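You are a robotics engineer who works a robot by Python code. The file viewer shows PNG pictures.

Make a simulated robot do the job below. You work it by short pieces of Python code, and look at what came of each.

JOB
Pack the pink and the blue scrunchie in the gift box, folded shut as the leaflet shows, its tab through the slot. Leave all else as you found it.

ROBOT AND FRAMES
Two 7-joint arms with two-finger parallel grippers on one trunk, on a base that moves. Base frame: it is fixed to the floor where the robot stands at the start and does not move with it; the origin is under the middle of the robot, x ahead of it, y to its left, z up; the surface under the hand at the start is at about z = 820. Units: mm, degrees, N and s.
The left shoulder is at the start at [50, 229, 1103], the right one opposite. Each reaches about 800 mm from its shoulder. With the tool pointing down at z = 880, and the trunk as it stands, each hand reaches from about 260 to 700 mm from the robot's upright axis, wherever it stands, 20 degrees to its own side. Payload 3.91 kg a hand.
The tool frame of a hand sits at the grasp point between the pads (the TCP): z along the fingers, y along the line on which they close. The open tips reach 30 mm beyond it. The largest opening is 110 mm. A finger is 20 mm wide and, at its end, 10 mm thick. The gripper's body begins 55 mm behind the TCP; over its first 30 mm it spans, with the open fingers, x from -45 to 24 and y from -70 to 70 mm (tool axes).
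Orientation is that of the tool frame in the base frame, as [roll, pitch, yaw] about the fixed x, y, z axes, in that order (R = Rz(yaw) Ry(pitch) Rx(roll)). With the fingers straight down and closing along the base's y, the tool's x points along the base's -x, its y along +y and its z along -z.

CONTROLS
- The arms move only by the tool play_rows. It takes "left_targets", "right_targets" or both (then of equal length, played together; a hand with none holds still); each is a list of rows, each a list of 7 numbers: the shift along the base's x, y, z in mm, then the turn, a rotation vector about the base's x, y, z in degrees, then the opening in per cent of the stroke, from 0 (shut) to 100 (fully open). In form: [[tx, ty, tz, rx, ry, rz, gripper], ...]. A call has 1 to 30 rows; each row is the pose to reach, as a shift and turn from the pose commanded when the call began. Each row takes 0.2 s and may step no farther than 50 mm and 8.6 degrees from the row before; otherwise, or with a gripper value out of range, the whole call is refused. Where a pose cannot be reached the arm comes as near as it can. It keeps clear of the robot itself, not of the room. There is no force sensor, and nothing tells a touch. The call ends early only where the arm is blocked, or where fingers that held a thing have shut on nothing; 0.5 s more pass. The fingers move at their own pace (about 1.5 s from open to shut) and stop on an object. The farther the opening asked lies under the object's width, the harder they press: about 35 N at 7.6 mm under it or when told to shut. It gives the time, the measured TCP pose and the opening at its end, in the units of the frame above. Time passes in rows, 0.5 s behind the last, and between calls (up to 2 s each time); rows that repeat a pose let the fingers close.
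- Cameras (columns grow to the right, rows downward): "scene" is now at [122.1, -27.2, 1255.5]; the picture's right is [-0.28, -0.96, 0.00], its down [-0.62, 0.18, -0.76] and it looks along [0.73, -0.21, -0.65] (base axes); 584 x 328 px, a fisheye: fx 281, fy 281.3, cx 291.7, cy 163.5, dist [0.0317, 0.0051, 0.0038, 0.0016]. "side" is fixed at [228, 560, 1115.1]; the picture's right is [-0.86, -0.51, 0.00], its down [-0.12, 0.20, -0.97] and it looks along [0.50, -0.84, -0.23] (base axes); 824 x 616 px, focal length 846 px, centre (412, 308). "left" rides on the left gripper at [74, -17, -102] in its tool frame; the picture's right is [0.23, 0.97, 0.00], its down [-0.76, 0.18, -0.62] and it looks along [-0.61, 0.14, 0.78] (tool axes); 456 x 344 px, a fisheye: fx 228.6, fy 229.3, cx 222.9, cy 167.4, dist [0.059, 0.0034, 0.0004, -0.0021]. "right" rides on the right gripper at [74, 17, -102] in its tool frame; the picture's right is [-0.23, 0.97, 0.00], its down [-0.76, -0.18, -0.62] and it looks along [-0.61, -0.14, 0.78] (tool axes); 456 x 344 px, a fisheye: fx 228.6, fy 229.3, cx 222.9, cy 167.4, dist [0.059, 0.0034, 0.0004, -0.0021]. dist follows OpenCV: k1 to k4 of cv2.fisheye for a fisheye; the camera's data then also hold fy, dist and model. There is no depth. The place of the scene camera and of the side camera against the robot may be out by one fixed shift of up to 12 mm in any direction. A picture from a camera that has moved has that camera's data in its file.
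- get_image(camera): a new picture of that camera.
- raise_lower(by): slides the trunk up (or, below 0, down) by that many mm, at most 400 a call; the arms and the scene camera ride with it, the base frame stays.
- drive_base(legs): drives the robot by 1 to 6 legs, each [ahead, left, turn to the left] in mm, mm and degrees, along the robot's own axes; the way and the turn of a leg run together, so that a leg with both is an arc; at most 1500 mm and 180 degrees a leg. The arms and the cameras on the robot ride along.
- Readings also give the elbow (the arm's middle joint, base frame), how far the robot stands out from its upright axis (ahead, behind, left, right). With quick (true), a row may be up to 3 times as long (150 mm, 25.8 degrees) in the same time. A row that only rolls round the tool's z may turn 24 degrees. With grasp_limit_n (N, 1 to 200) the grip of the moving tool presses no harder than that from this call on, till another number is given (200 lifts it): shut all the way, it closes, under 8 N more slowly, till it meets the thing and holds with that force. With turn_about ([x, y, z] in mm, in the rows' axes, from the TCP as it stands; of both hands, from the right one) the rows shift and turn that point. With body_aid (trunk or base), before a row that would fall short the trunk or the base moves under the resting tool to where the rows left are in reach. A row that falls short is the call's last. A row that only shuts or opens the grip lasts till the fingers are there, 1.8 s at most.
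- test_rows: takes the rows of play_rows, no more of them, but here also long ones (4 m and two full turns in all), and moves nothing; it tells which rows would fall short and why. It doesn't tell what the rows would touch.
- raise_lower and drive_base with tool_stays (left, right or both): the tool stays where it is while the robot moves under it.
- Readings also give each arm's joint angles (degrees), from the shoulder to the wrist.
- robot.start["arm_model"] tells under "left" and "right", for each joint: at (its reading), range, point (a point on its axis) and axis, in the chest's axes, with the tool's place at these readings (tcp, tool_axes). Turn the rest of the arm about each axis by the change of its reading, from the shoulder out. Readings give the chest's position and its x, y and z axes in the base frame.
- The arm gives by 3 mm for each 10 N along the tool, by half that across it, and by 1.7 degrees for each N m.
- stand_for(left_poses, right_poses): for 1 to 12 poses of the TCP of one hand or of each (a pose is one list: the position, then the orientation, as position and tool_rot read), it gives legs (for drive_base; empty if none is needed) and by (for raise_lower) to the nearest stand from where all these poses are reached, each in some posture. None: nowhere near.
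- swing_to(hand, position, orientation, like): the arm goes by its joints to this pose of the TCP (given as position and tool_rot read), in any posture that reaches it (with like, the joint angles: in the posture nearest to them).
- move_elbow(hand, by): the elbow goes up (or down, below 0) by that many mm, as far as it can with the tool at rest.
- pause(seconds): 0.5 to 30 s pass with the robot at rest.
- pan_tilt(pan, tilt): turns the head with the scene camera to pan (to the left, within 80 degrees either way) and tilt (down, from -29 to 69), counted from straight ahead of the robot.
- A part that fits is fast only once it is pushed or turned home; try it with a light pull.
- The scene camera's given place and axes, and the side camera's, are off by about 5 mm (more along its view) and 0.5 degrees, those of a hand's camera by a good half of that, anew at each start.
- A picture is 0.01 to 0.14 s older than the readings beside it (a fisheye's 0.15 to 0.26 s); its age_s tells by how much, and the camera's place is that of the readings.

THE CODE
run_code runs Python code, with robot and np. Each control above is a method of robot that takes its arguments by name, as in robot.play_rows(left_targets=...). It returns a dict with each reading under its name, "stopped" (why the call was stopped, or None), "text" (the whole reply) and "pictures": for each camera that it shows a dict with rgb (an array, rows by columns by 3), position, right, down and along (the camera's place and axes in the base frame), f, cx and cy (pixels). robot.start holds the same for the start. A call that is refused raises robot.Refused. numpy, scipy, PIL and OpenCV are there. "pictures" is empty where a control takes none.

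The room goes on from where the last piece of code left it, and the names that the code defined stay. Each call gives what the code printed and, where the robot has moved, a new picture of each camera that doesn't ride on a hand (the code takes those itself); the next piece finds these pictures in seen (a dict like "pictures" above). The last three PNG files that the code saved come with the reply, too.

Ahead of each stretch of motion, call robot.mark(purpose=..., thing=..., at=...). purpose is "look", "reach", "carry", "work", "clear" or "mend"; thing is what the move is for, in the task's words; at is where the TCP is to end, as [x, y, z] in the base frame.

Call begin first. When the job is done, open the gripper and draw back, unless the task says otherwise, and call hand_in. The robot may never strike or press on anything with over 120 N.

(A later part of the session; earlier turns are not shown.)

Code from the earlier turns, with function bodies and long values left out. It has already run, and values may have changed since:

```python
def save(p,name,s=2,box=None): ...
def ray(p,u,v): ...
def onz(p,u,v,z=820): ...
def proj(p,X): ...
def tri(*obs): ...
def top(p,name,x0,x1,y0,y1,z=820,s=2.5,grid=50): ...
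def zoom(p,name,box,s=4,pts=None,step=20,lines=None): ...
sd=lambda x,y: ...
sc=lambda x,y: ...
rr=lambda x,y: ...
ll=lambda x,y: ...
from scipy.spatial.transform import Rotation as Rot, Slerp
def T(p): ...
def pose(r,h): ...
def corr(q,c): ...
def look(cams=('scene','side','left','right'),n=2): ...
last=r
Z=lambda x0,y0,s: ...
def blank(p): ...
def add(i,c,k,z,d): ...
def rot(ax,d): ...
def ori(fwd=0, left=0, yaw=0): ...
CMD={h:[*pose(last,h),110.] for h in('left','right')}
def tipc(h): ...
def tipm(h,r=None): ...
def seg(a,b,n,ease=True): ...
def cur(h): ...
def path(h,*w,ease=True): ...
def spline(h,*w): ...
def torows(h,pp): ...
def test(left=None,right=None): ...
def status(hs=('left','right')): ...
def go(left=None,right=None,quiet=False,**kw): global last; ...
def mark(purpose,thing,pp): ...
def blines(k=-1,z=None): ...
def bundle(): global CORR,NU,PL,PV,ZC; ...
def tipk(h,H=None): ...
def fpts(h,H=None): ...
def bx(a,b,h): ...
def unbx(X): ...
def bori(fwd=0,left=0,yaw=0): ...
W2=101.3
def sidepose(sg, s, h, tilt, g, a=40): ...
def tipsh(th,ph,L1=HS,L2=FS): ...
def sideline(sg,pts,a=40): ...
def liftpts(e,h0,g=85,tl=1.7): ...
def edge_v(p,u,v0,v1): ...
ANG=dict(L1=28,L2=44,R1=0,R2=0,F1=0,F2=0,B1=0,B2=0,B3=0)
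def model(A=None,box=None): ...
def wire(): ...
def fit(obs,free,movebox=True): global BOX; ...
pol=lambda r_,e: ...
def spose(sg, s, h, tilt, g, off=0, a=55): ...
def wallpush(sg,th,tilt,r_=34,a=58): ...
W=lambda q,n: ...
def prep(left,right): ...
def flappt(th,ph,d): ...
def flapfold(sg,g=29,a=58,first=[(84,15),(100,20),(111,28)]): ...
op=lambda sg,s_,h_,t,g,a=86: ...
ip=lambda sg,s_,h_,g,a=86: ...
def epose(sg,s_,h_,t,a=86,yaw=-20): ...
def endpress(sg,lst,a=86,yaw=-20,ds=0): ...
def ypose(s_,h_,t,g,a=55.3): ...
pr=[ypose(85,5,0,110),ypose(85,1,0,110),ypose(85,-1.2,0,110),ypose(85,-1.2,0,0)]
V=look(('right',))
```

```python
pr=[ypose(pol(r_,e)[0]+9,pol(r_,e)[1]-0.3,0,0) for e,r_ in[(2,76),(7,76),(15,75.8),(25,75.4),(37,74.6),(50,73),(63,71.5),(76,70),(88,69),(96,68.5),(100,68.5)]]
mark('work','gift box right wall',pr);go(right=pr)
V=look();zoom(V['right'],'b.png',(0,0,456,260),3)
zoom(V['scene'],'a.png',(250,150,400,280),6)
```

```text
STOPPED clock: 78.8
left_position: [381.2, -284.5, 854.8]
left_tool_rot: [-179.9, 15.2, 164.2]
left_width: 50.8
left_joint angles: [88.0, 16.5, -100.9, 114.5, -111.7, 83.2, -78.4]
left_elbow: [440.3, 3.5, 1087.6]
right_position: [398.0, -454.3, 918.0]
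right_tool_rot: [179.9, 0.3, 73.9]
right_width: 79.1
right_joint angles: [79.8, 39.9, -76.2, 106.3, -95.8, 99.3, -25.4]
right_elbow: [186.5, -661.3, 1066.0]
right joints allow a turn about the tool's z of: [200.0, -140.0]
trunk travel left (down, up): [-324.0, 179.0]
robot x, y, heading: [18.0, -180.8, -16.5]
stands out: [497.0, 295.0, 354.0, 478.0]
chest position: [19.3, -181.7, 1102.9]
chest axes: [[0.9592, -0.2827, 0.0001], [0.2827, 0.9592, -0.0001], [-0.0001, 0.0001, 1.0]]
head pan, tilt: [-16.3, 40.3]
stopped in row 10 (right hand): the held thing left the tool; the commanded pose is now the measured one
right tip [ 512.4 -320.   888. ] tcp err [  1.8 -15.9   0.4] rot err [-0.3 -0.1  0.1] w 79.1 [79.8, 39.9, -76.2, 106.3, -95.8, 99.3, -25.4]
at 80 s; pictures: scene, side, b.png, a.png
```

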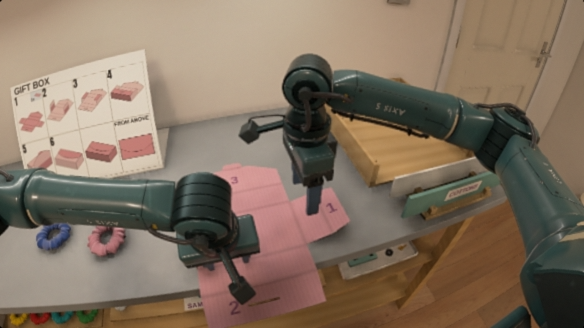

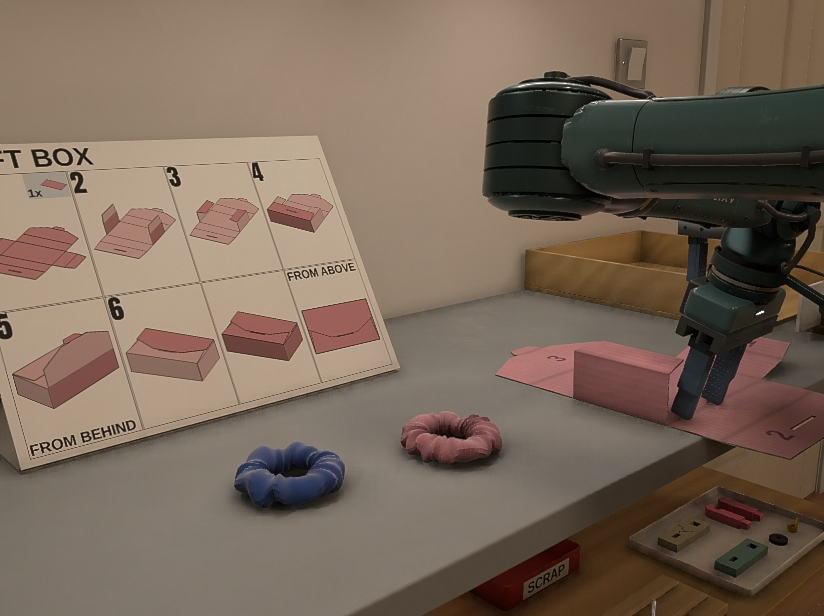

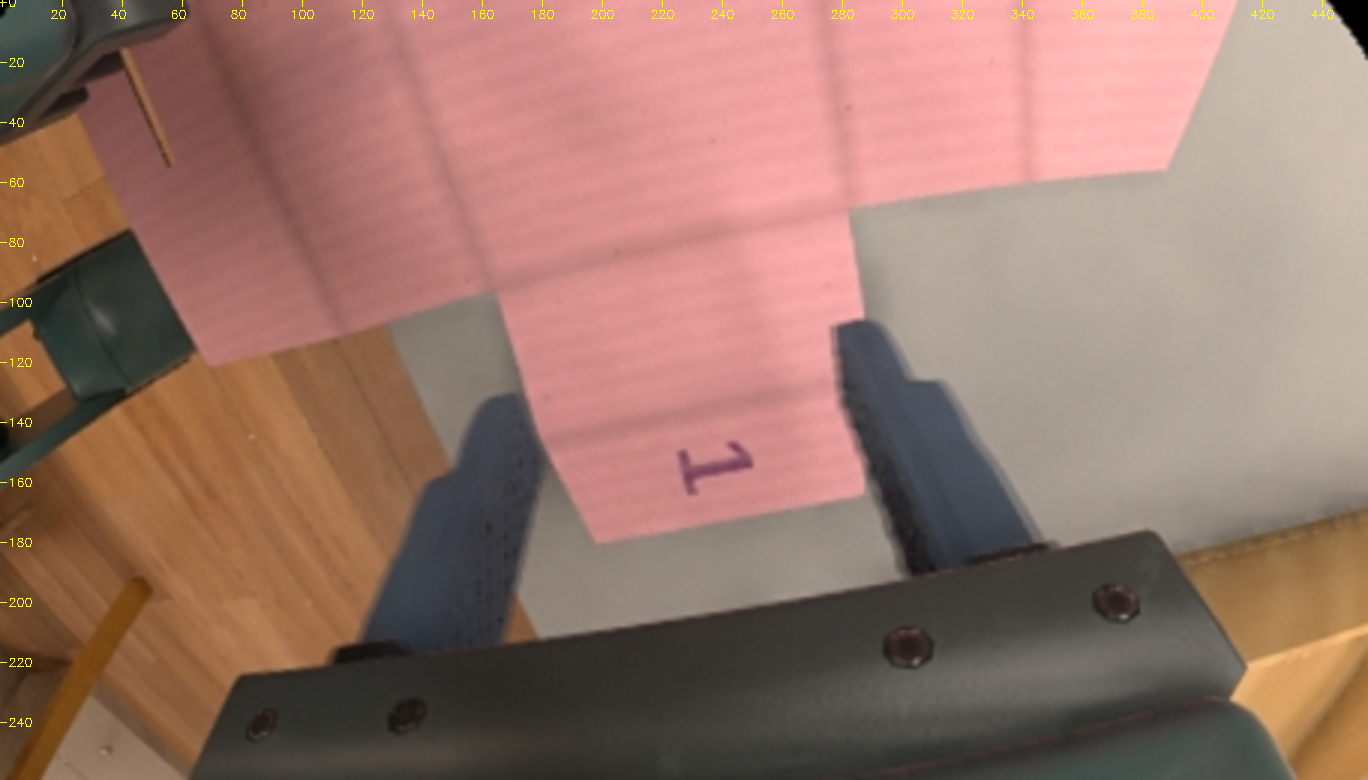

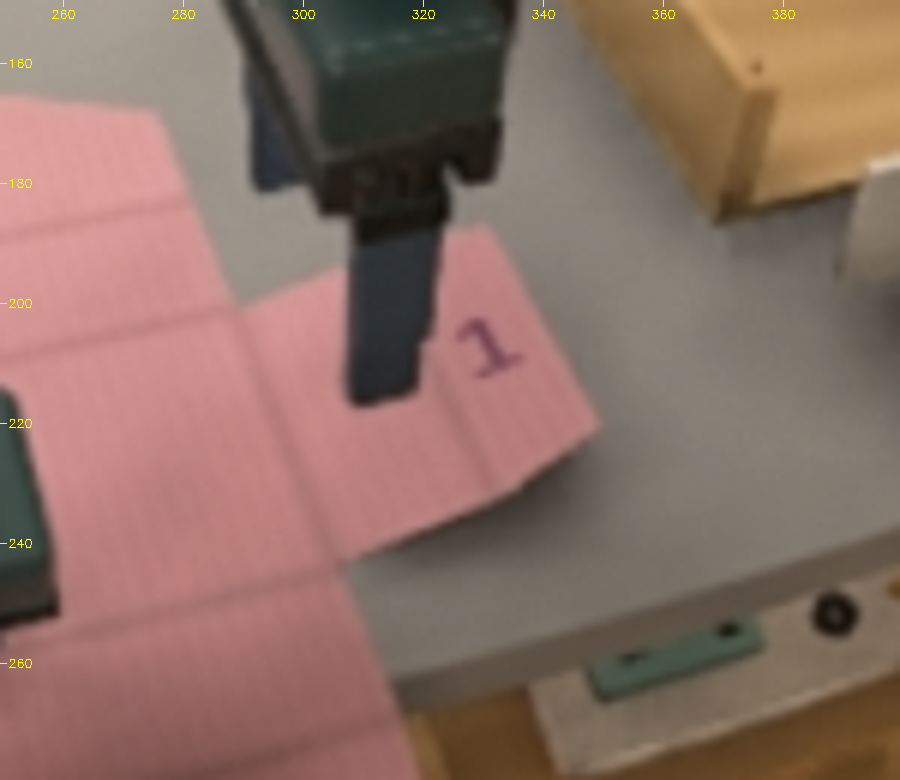

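```python
V=look()
def resync(h):
    t,M=tipk(h);o,M2=pose(last,h);Mm=Rot.from_matrix([M,M2]).mean().as_matrix()
    CMD[h]=[(t-30*M[:,2]+o)/2,Mm,CMD[h][2]]
print(tipk('right')[0],tipm('right'));resync('right')
ANG.update(R1=12,R2=2)
fit([(V['right'],Z(0,0,3),dict(Rf_f=(595,545),Rf_b=(866,494),Rw_f=(545,446),B_fr=(496,291),B_br=(850,208),Lid_r=(1167,169),F_r=(211,368))),(V['scene'],Z(250,150,6),dict(Rf_f=(603,426),Rf_b=(485,224),Rw_f=(500,497),B_fr=(340,560))),(V['side'],Z(0,0,1),dict(Rf_f=(790,342),Lid_l=(495.5,374.5)))],['R1','R2'])
print({k:unbx(model()[k]).round(1) for k in('Rw_f','Rf_f')})
zoom(V['side'],'a.png',(480,280,824,470),4,lines=wire())
```

```text
[ 511.7074813  -319.65444094  889.98155041] [ 512.37458034 -320.03201982  888.00045692]
[ 455.6 -206.7    0.9] {'L1': 86.0, 'L2': 87.6, 'R1': 15.7, 'R2': 0.1, 'F1': 0.0, 'F2': 0.0, 'B1': 0.0, 'B2': 0.0, 'B3': 0.0}
{'0Rf_f': (0.7, -0.4), '0Rf_b': (0.2, -0.1), '0Rw_f': (-0.5, -1.6), '0B_fr': (0.2, -0.6), '0B_br': (-0.1, 0.1), '0Lid_r': (-1.6, -0.1), '0F_r': (0.9, -0.5), '1Rf_f': (0.4, -0.7), '1Rf_b': (0.8, -0.9), '1Rw_f': (-0.3, -0.6), '1B_fr': (0.7, 0.3), '2Rf_f': (0.8, -0.1), '2Lid_l': (0.8, -0.4)}
{'Rw_f': array([   0.6, -151.1,   14.7]), 'Rf_f': array([   8.3, -189.6,   25.6])}
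at 83 s; pictures: a.png
```

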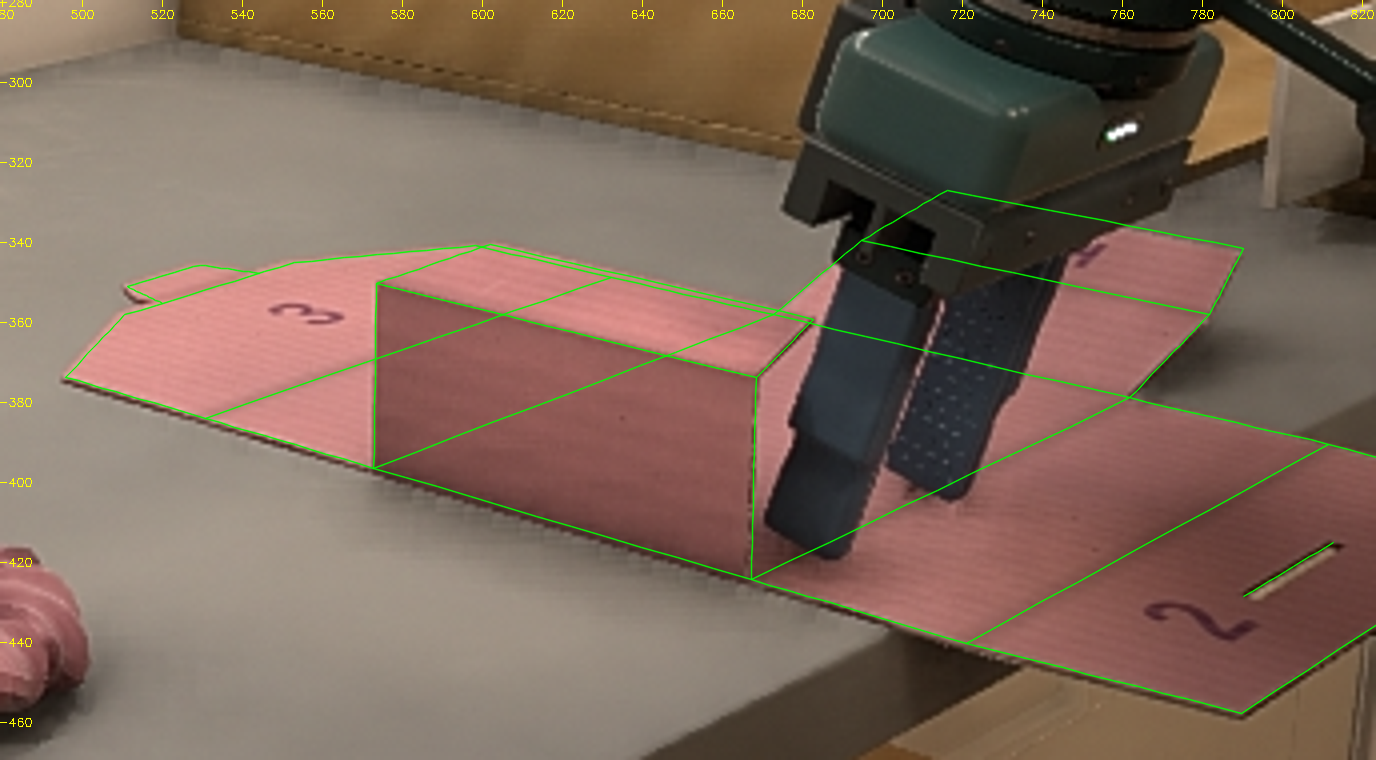

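```python
BOX=[455.2,-206.5,0.85];g=86
pr=spline('right',W(spose(-1,70,66,22,80,0,45),10),W(op(-1,98,26,34,g,40),3),W(op(-1,86,14,42,g,40),2),W(op(-1,74,11.5,45,g,40),2))
pr+=[op(-1,s_,h_,45,g,40) for s_,h_ in[(66,14),(57,17),(47,19),(37,22)]]+[op(-1,*pol(41,e),45,g,a) for e,a in[(48,42),(66,46),(84,50),(100,54)]]
test(right=pr)
mark('work','gift box right wall',pr);go(right=pr,grasp_limit_n=200)
V=look();zoom(V['right'],'b.png',(0,0,456,260),2)
print(unbx(tipk('right')[0]),unbx(tipc('right')))
```

```text
every row is in reach
right tip [ 510.8 -270.5  890.9] tcp err [ 0.6 -0.9 -0.2] rot err [-0.3  0.1 -0.1] w 86.2 [62.7, 54.2, -65.7, 106.7, -72.7, 63.4, -138.0]
[ 54.29912689 -65.76894244  70.90786276] [ 54.         -63.77483312  70.78270946]
at 91 s; pictures: scene, side, b.png
```

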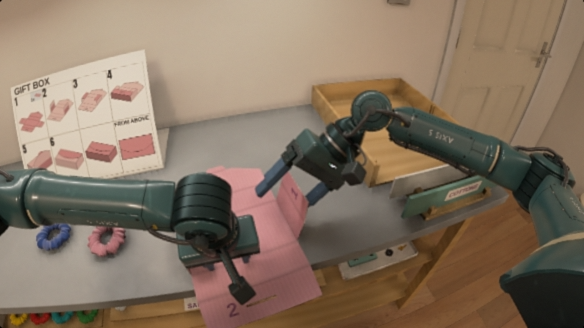

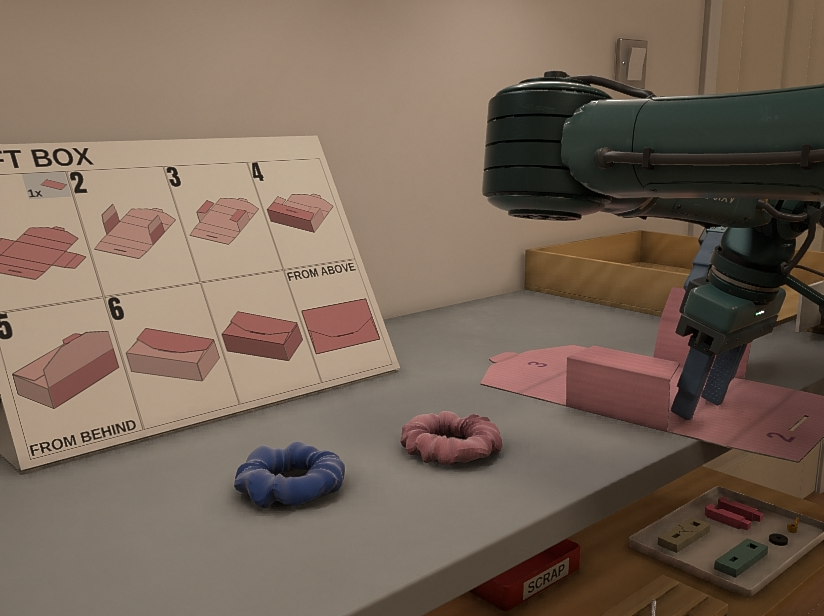

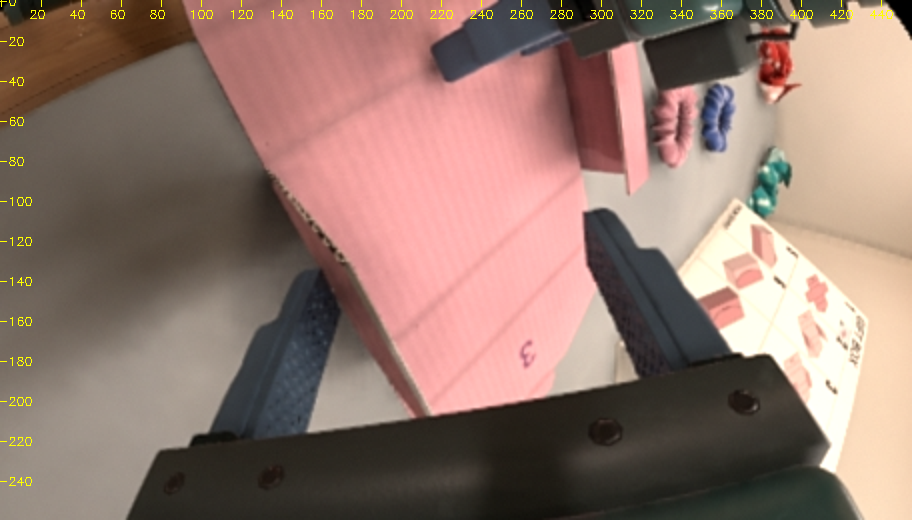

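```python
zoom(V['side'],'a.png',(470,280,824,470),4)
zoom(V['scene'],'c.png',(180,150,350,328),6)
zoom(V['left'],'b.png',(0,0,456,260),3)
```

```text
at 91 s; pictures: a.png, c.png, b.png
```

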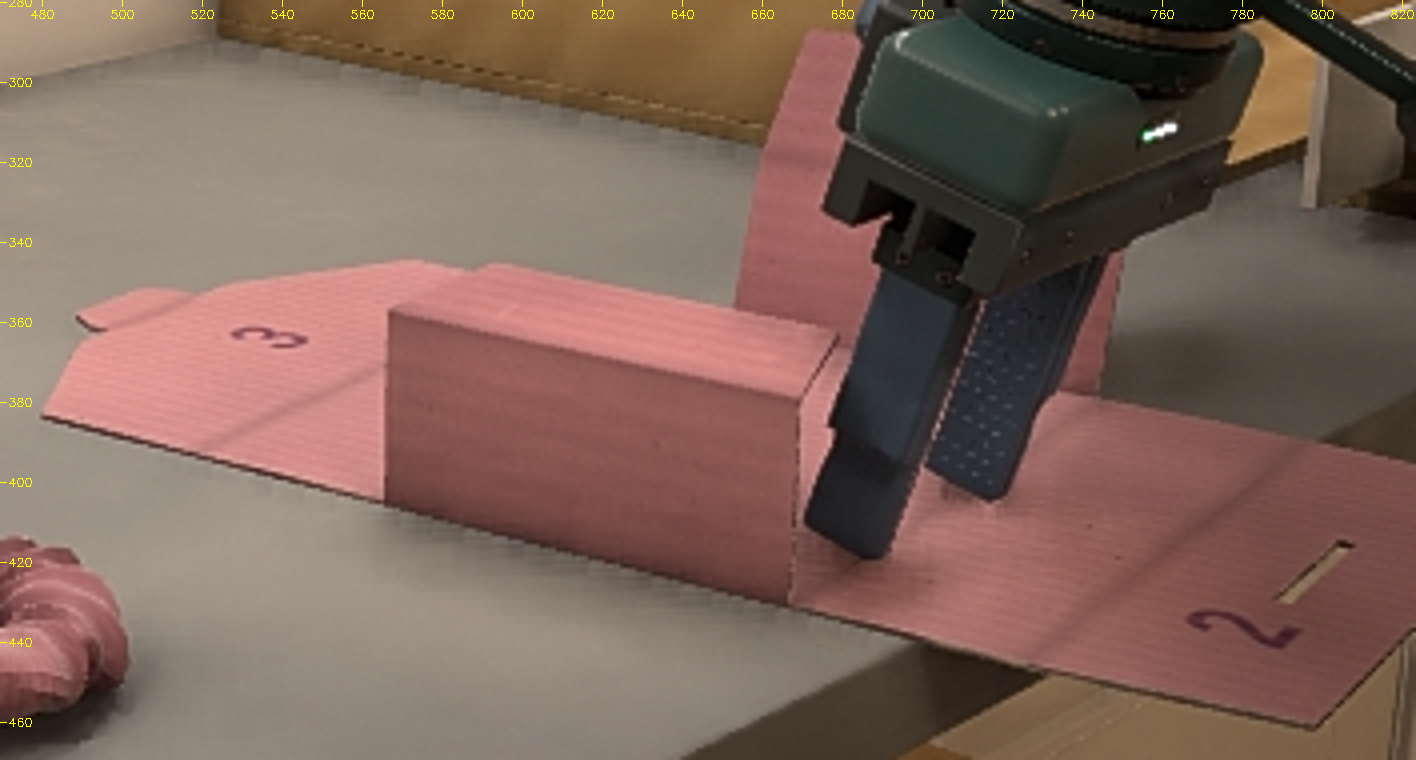

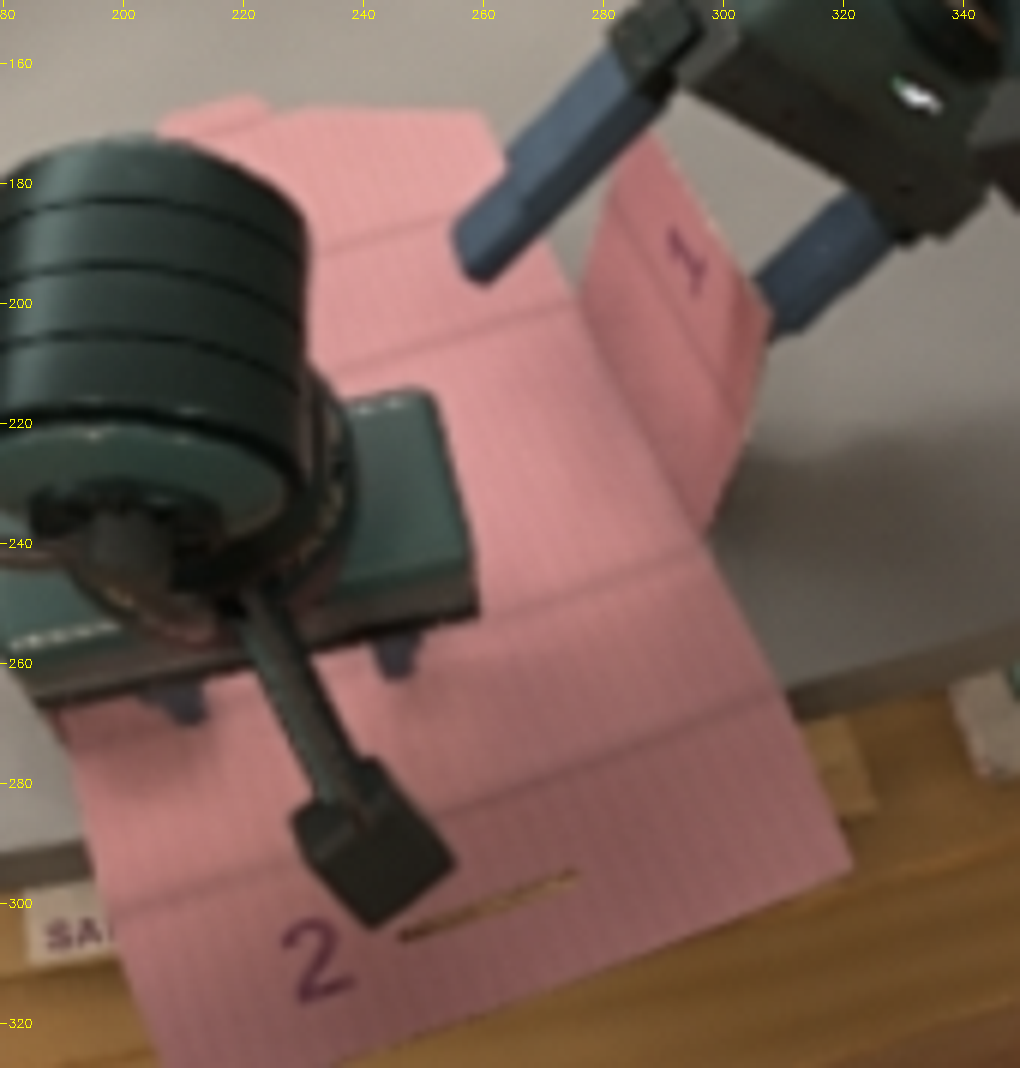

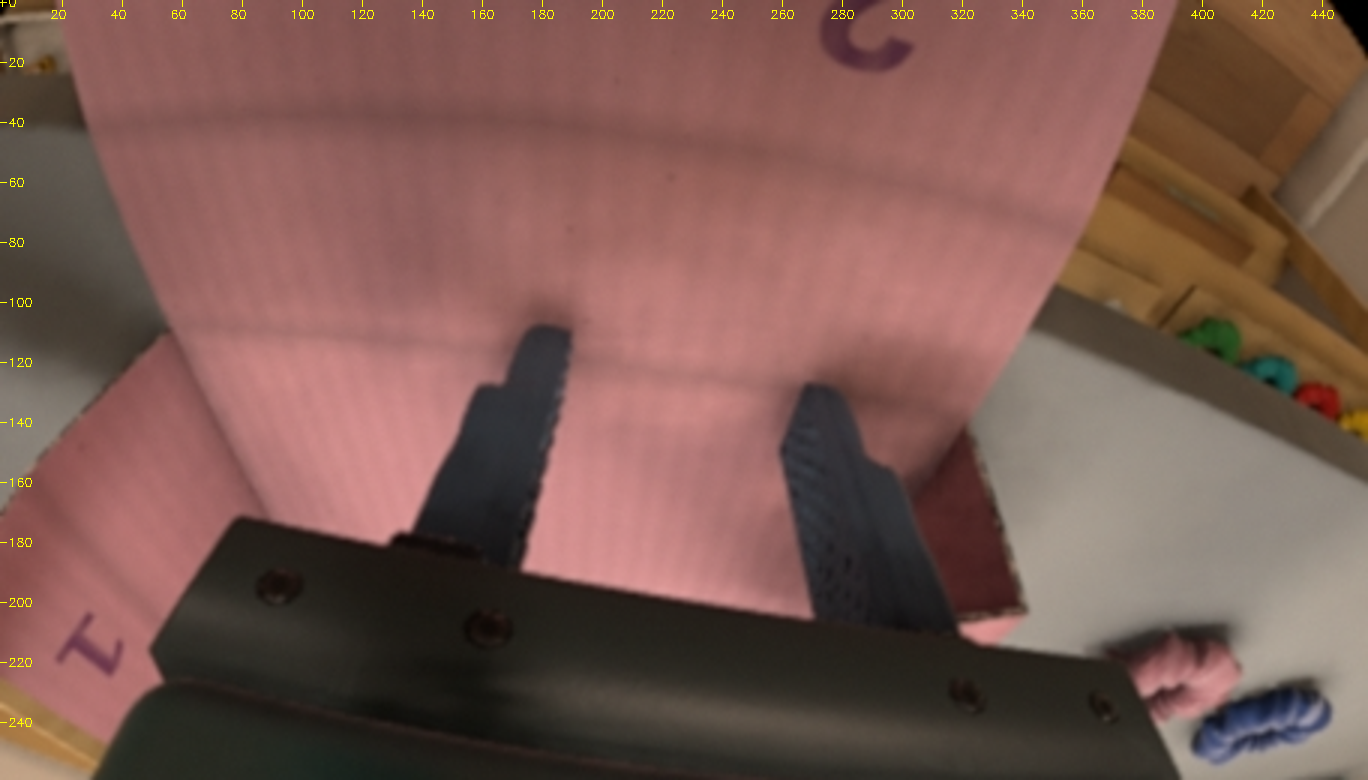

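```python
ANG.update(R1=75,R2=0)
fit([(V['side'],Z(470,280,4),dict(Lid_l=(40,414),B_bl=(385,502),Lw_b=(390,311),Lw_f=(798,400),Lf_f=(838,333),B_fl=(792,604),F_l=(1314,727),B_fr=(1100,396),Rf_b=(808,29),Rw_b=(760,165))),(V['scene'],Z(180,150,6),dict(F_r=(853,866),B_fr=(706,540),Rf_f=(773,325),Lid_r=(480,114),B_br=(575,298)))],['R1','R2','L1','L2'])
print([unbx(p).round(1) for p in fpts('right')])
CMD['right'][0]=CMD['right'][0]+np.array([0.3,-1.0,0])
pr=[op(-1,*pol(r_,e),t,g,a) for r_,e,t,a in[(41,88,45,52),(41,104,45,56),(41,120,43,60),(41,135,40,64),(40,148,36,67),(39.5,159,33,69),(39,167,30,70),(38.5,171,28,70)]]
mark('work','gift box right wall',pr);go(right=pr)
V=look(('left','right'));zoom(V['left'],'c.png',(0,40,260,240),3);print([unbx(p).round(1) for p in fpts('right')])
```

```text
[ 457.2 -191.7    7. ] {'L1': 85.9, 'L2': 86.5, 'R1': 76.3, 'R2': -2.4, 'F1': 0.0, 'F2': 0.0, 'B1': 0.0, 'B2': 0.0, 'B3': 0.0}
{'0Lid_l': (0.8, -0.0), '0B_bl': (-0.5, -0.4), '0Lw_b': (-0.9, 0.1), '0Lw_f': (0.4, -0.1), '0Lf_f': (0.5, 0.0), '0B_fl': (0.3, 0.2), '0F_l': (-0.3, -0.3), '0B_fr': (-0.0, 0.8), '0Rf_b': (0.3, -0.4), '0Rw_b': (0.0, -2.4), '1F_r': (0.1, -0.1), '1B_fr': (-0.6, 0.6), '1Rf_f': (-0.3, -2.0), '1Lid_r': (-0.4, -0.1), '1B_br': (-0.1, 0.4)}
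[array([  49.7, -117.3,   40.6]), array([ 56.4, -56.4, 101.2]), array([  29.8, -115.1,   40.6]), array([ 36.5, -54.2, 101.2])]
right tip [ 528.9 -206.8  847. ] tcp err [-0.9  1.4  0.4] rot err [ 0.  -0.1  0.2] w 86.4 [72.4, 35.4, -77.6, 97.1, -86.6, 71.5, -129.5]
[array([ 81. , -61.9,   7. ]), array([80.9, 14.3, 47.7]), array([ 61. , -61.9,   6.9]), array([60.9, 14.3, 47.7])]
at 94 s; pictures: scene, side, c.png
```

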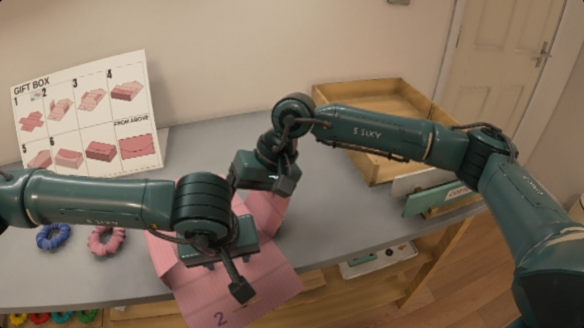

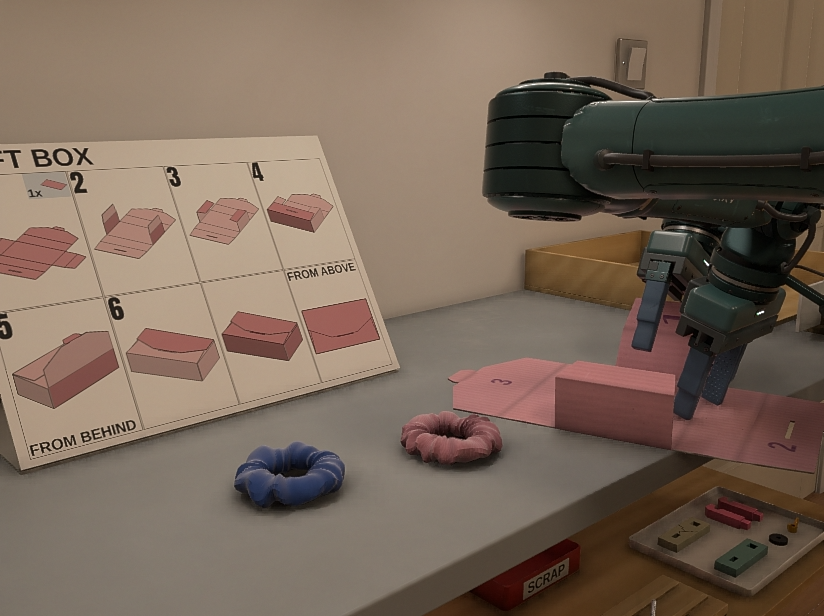

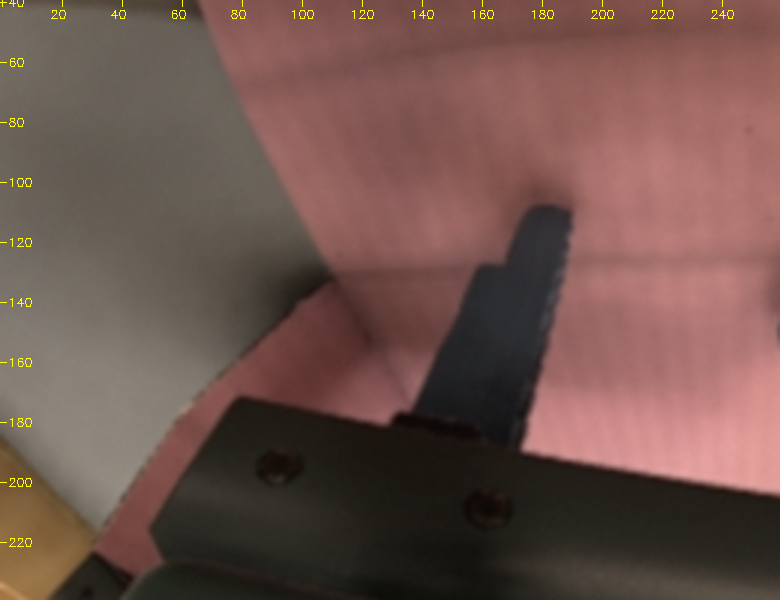

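```python
V=look();status();print(tipk('left')[0])
zoom(V['side'],'a.png',(430,280,824,490),3.5)
zoom(V['left'],'b.png',(0,0,456,260),3)
zoom(V['right'],'c.png',(0,0,456,260),3)
```

```text
left tip [ 456.3 -162.7  824.7] tcp err [1.7 0.6 3.5] rot err [ 0.1 -0.3  0.1] w 50.8 [88.1, 16.5, -100.8, 114.4, -111.6, 83.2, -78.4]
right tip [ 528.9 -206.8  847. ] tcp err [-0.9  1.4  0.4] rot err [ 0.  -0.1  0.2] w 86.4 [72.4, 35.4, -77.6, 97.1, -86.6, 71.5, -129.5]
[ 456.11909288 -161.0526017   825.24796412]
at 94 s; pictures: a.png, b.png, c.png
```

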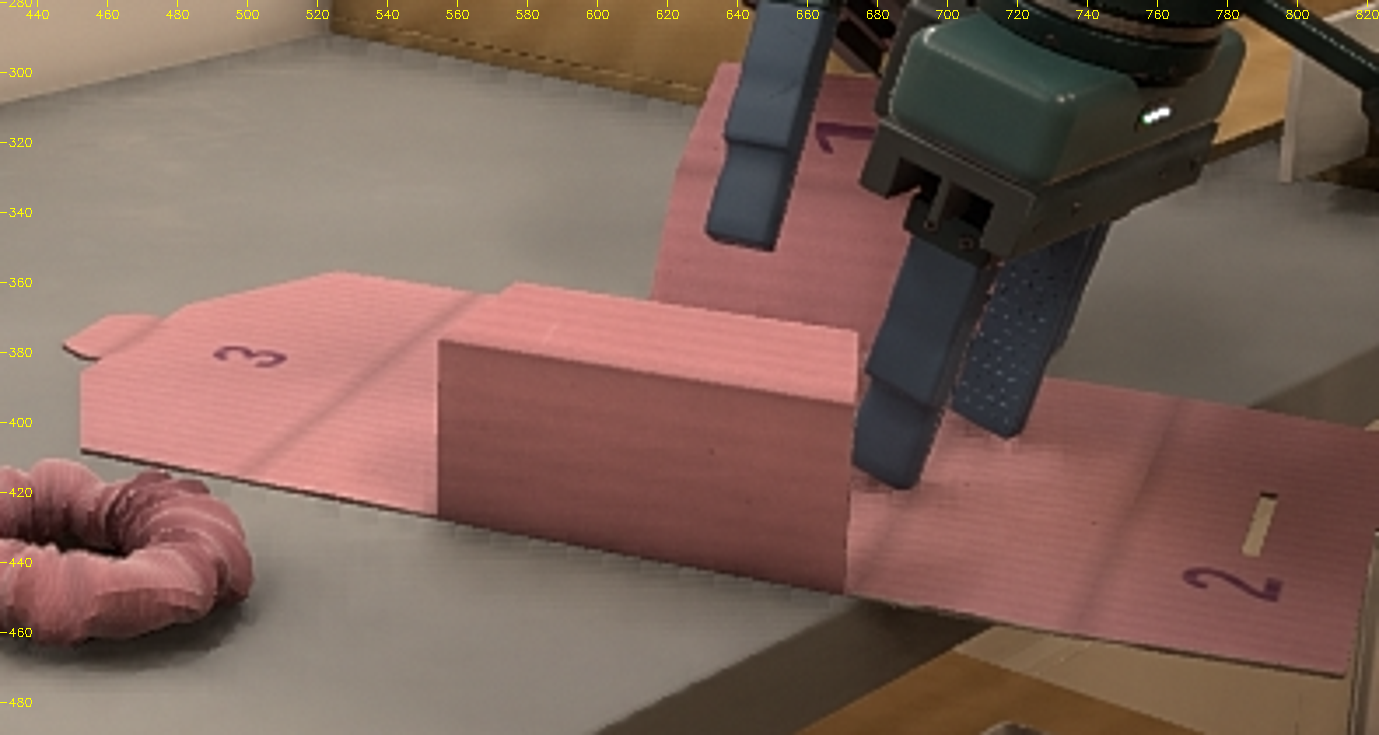

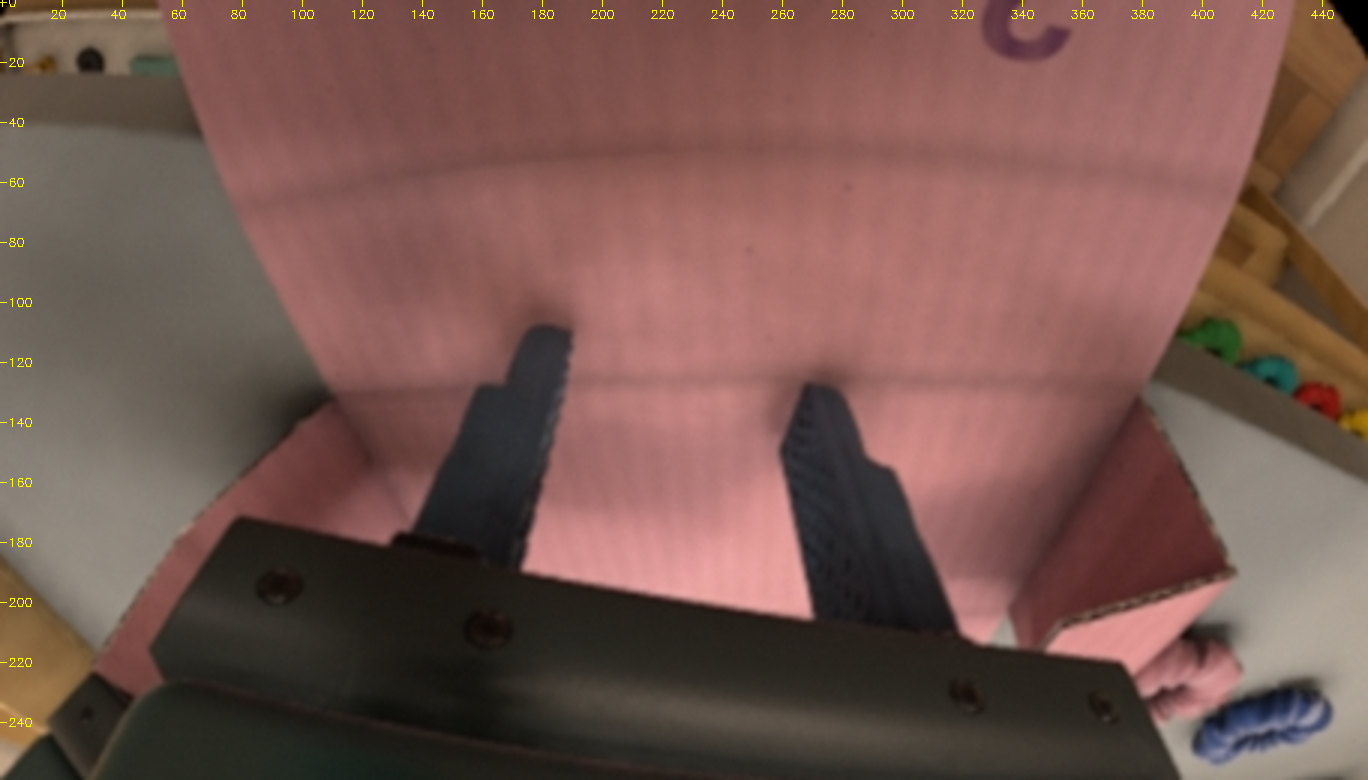

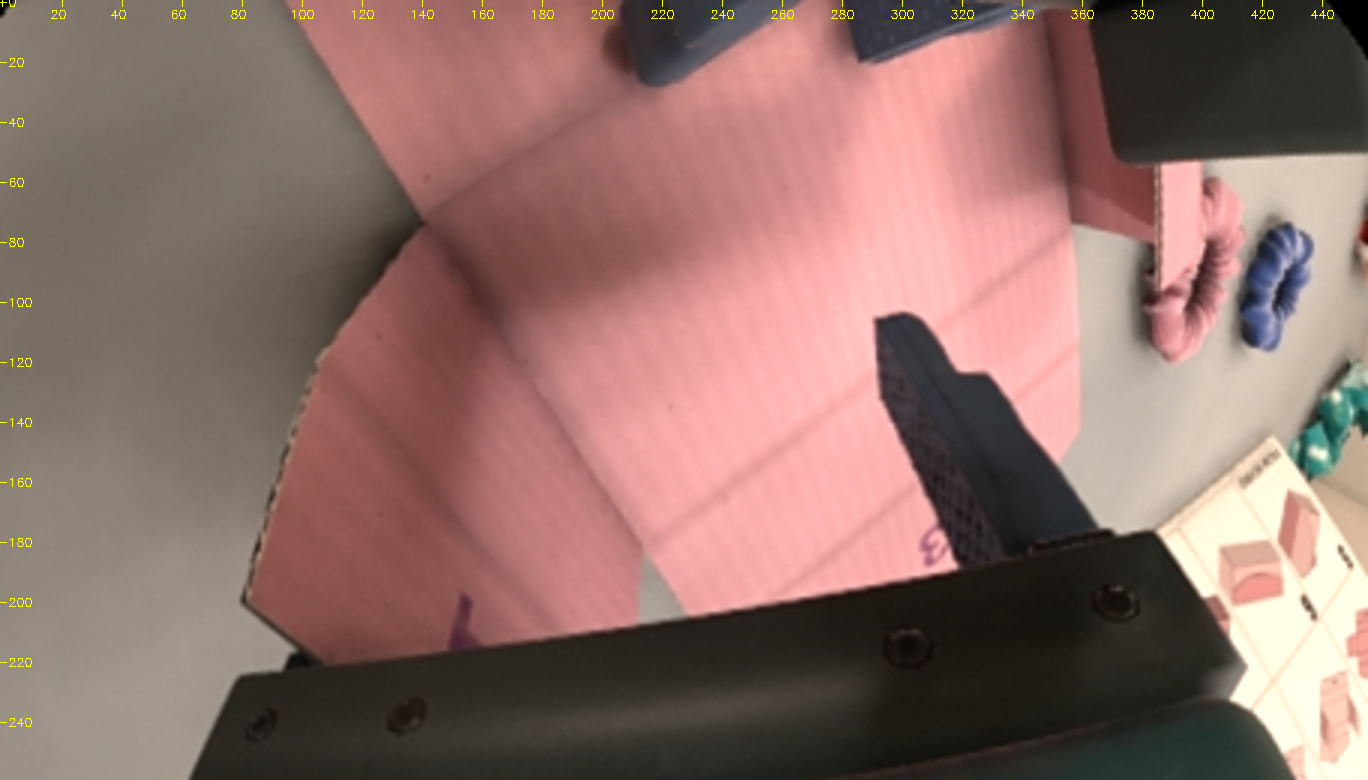

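```python
BOX=[457,-150,19];ANG.update(R1=62,R2=0)
fit([(V['side'],Z(430,280,3.5),dict(Lid_l=(80,450),B_bl=(438,517),Lw_b=(438,339),Lw_f=(858,404),Lf_f=(857,332),B_fl=(846,593),F_l=(1345,674),Rf_b=(721,62),Rw_b=(680,170))),(V['left'],Z(0,0,3),dict(B_fr=(333,398),B_fl=(1141,392))),(V['right'],Z(0,0,3),dict(B_fr=(424,219),B_br=(643,547),Rf_f=(246,601)))],['R1','R2','L1','L2'])
resync('left');print(unbx(tipc('left')),[unbx(p).round(1) for p in fpts('right')])
B0=np.array(BOX);B1=np.array([460,-208,0.]);Ll=unbx(tipc('left'));Ml=rot('z',-BOX[2])@CMD['left'][1];Lr=unbx(tipc('right'));Mr=rot('z',-BOX[2])@CMD['right'][1]
q=op(-1,42,24,45,g,50);Lr1=unbx(q[0]);Mr1=rot('z',-BOX[2])@q[1]
rel=seg((Lr,Mr,g),(Lr1,Mr1,g),6);rel+=[rel[-1]]*6
pl=[];pr=[]
for i,t in enumerate([0,0,0,.05,.15,.3,.45,.6,.75,.88,.97,1]):
    BOX=list(B0+(B1-B0)*t)
    pl.append((bx(Ll[0],Ll[1],max(Ll[2]-1.0*(i+1),2.4)),rot('z',BOX[2])@Ml,50));pr.append((bx(*rel[i][0]),rot('z',BOX[2])@rel[i][1],g))
test(left=pl,right=pr)
mark('mend','gift box',pl);go(left=pl,right=pr)
V=look()
zoom(V['side'],'a.png',(470,280,824,470),4)
zoom(V['right'],'c.png',(0,0,456,260),3)
```

```text
[ 452.2 -151.2   18.8] {'L1': 85.8, 'L2': 84.8, 'R1': 57.4, 'R2': 1.8, 'F1': 0.0, 'F2': 0.0, 'B1': 0.0, 'B2': 0.0, 'B3': 0.0}
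{'0Lid_l': (0.0, -0.2), '0B_bl': (-1.2, -0.6), '0Lw_b': (0.2, 0.0), '0Lw_f': (-0.7, 0.1), '0Lf_f': (0.8, 0.1), '0B_fl': (0.2, -0.4), '0F_l': (-0.5, -0.0), '0Rf_b': (-1.3, 0.1), '0Rw_b': (-2.4, 0.4), '1B_fr': (-0.6, -1.3), '1B_fl': (0.0, -2.0), '2B_fr': (-0.0, 0.7), '2B_br': (0.3, 0.0), '2Rf_f': (-0.2, -0.7)}
[  0.3720943  -11.35514395   4.55567524] [array([  58.4, -117. ,    7. ]), array([ 73.8, -42.3,  47.7]), array([  38.9, -112.9,    6.9]), array([ 54.2, -38.3,  47.7])]
every row is in reach
left tip [ 459.7 -219.   822.9] tcp err [-0.7  0.1  0.2] rot err [ 0.3 -0.   0.2] w 50.4 [88.2, 9.1, -100.6, 107.1, -110.2, 78.3, -96.3]
right tip [ 508.9 -320.4  875.9] tcp err [-1.1  0.5  1.1] rot err [-0.  0. -0.] w 86.3 [59.4, 60.9, -64.5, 105.3, -68.0, 63.9, -146.9]
at 97 s; pictures: scene, side, a.png, c.png
```

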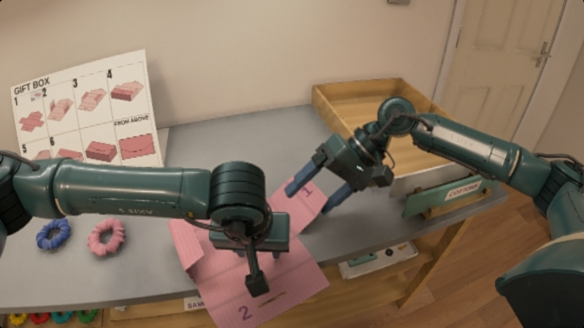

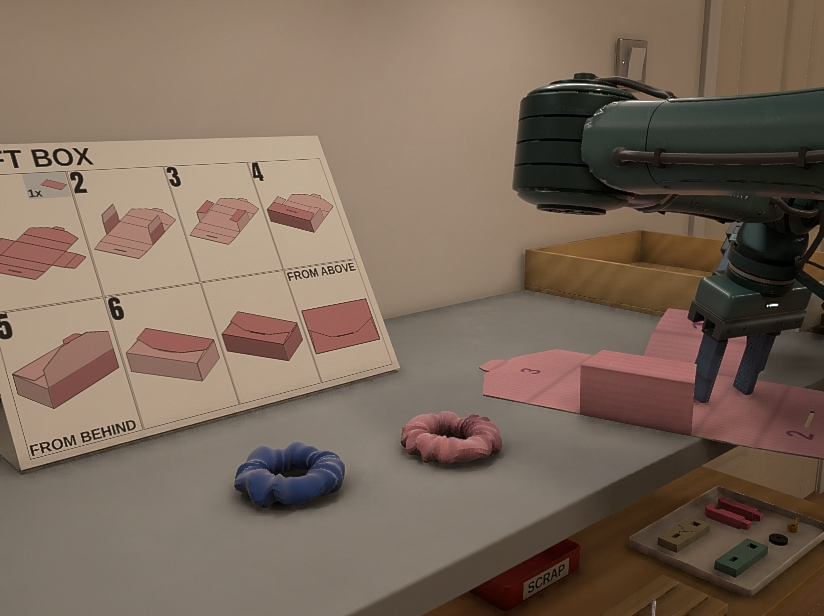

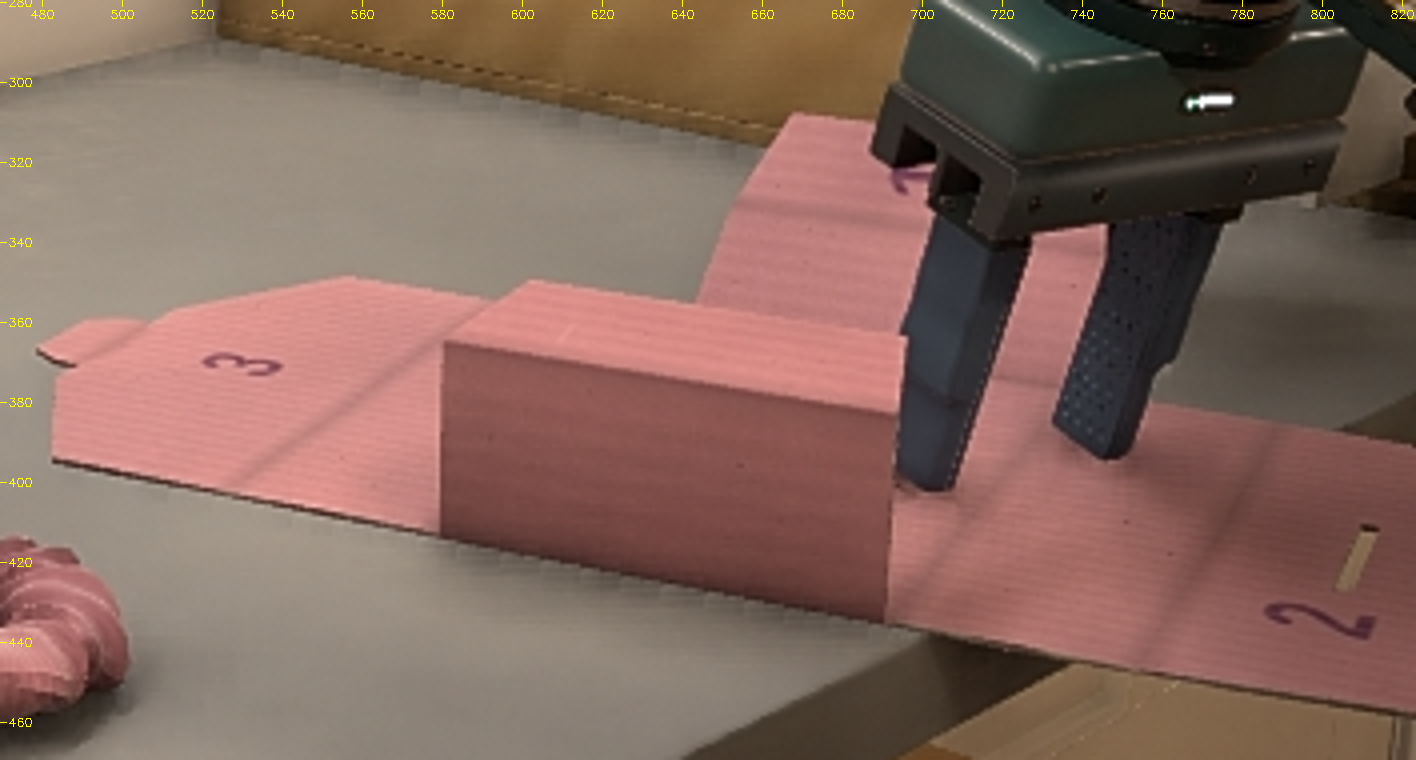

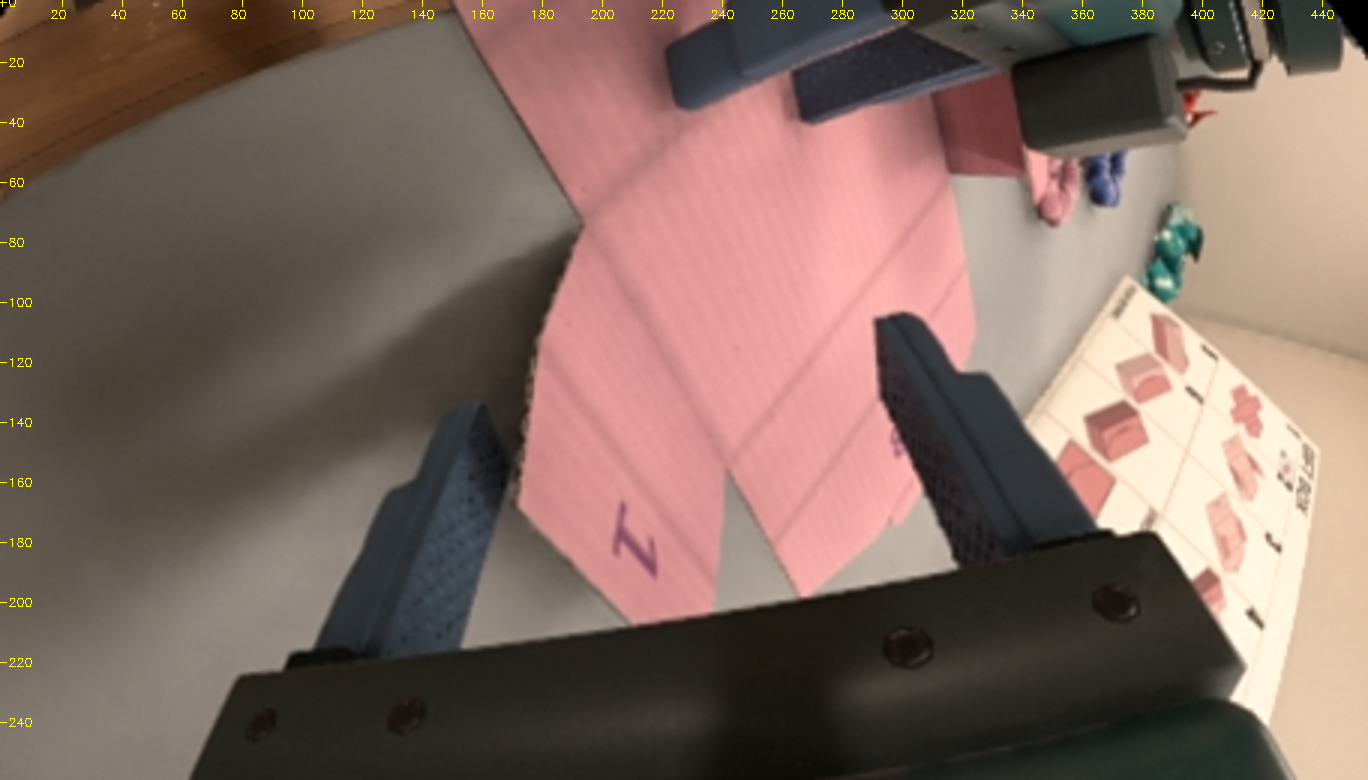

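```python
BOX=[460,-190,14];ANG.update(R1=40,R2=0)
fit([(V['side'],Z(470,280,4),dict(Lid_l=(52,458),B_bl=(441,536),Lw_b=(444,342),Lw_f=(899,414),Lf_f=(906,338),B_fl=(887,620),Rf_b=(793,113),Rw_b=(733,205))),(V['right'],Z(0,0,3),dict(B_fr=(583,222),B_br=(728,466),Rf_f=(517,502),Lid_r=(802,598)))],['R1','R2','L1','L2'])
print(tipk('left')[0],tipc('left'),unbx(tipc('left')),[unbx(p).round(1) for p in fpts('right')])
pl=spline('left',(tipc('left')+[-6,2,12],None,50,2),(bx(-14,36,14),bori(15),50,6),(bx(0,42,7),None,50,2),(bx(1,42,1.2),None,50,2))
mark('mend','gift box',pl);go(left=pl)
V=look();print(tipk('left')[0],tipc('left'))
zoom(V['left'],'c.png',(0,0,456,260),3,lines=wire())
```

```text
[ 451.9 -197.    15.7] {'L1': 84.1, 'L2': 86.0, 'R1': 33.9, 'R2': 0.3, 'F1': 0.0, 'F2': 0.0, 'B1': 0.0, 'B2': 0.0, 'B3': 0.0}
{'0Lid_l': (0.9, -0.4), '0B_bl': (-0.5, -1.2), '0Lw_b': (-0.2, -0.4), '0Lw_f': (-0.2, 0.4), '0Lf_f': (0.8, -0.0), '0B_fl': (0.6, -0.2), '0Rf_b': (0.5, 0.6), '0Rw_b': (0.5, -0.1), '1B_fr': (2.0, -0.3), '1B_br': (0.6, 0.1), '1Rf_f': (0.4, 0.5), '1Lid_r': (0.7, 0.9)}
[ 459.76751495 -217.78764961  825.89574705] [ 460.3720943  -219.35514395  822.8       ] [  2.08364035 -23.78107944   2.4       ] [array([  21.7, -167.4,   23.3]), array([  38.2, -108.5,   84.1]), array([   2.4, -161.9,   23.3]), array([  19. , -103.1,   84.1])]
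left tip [ 440.9 -157.6  824.8] tcp err [-0.7 -1.1  3.2] rot err [-0.2  0.  -0.1] w 50.6 [87.2, 14.8, -100.2, 115.1, -110.4, 87.9, -62.5]
[ 441.17735735 -155.56997579  825.5662042 ] [ 441.58101439 -156.30579816  821.6       ]
at 100 s; pictures: scene, side, c.png
```

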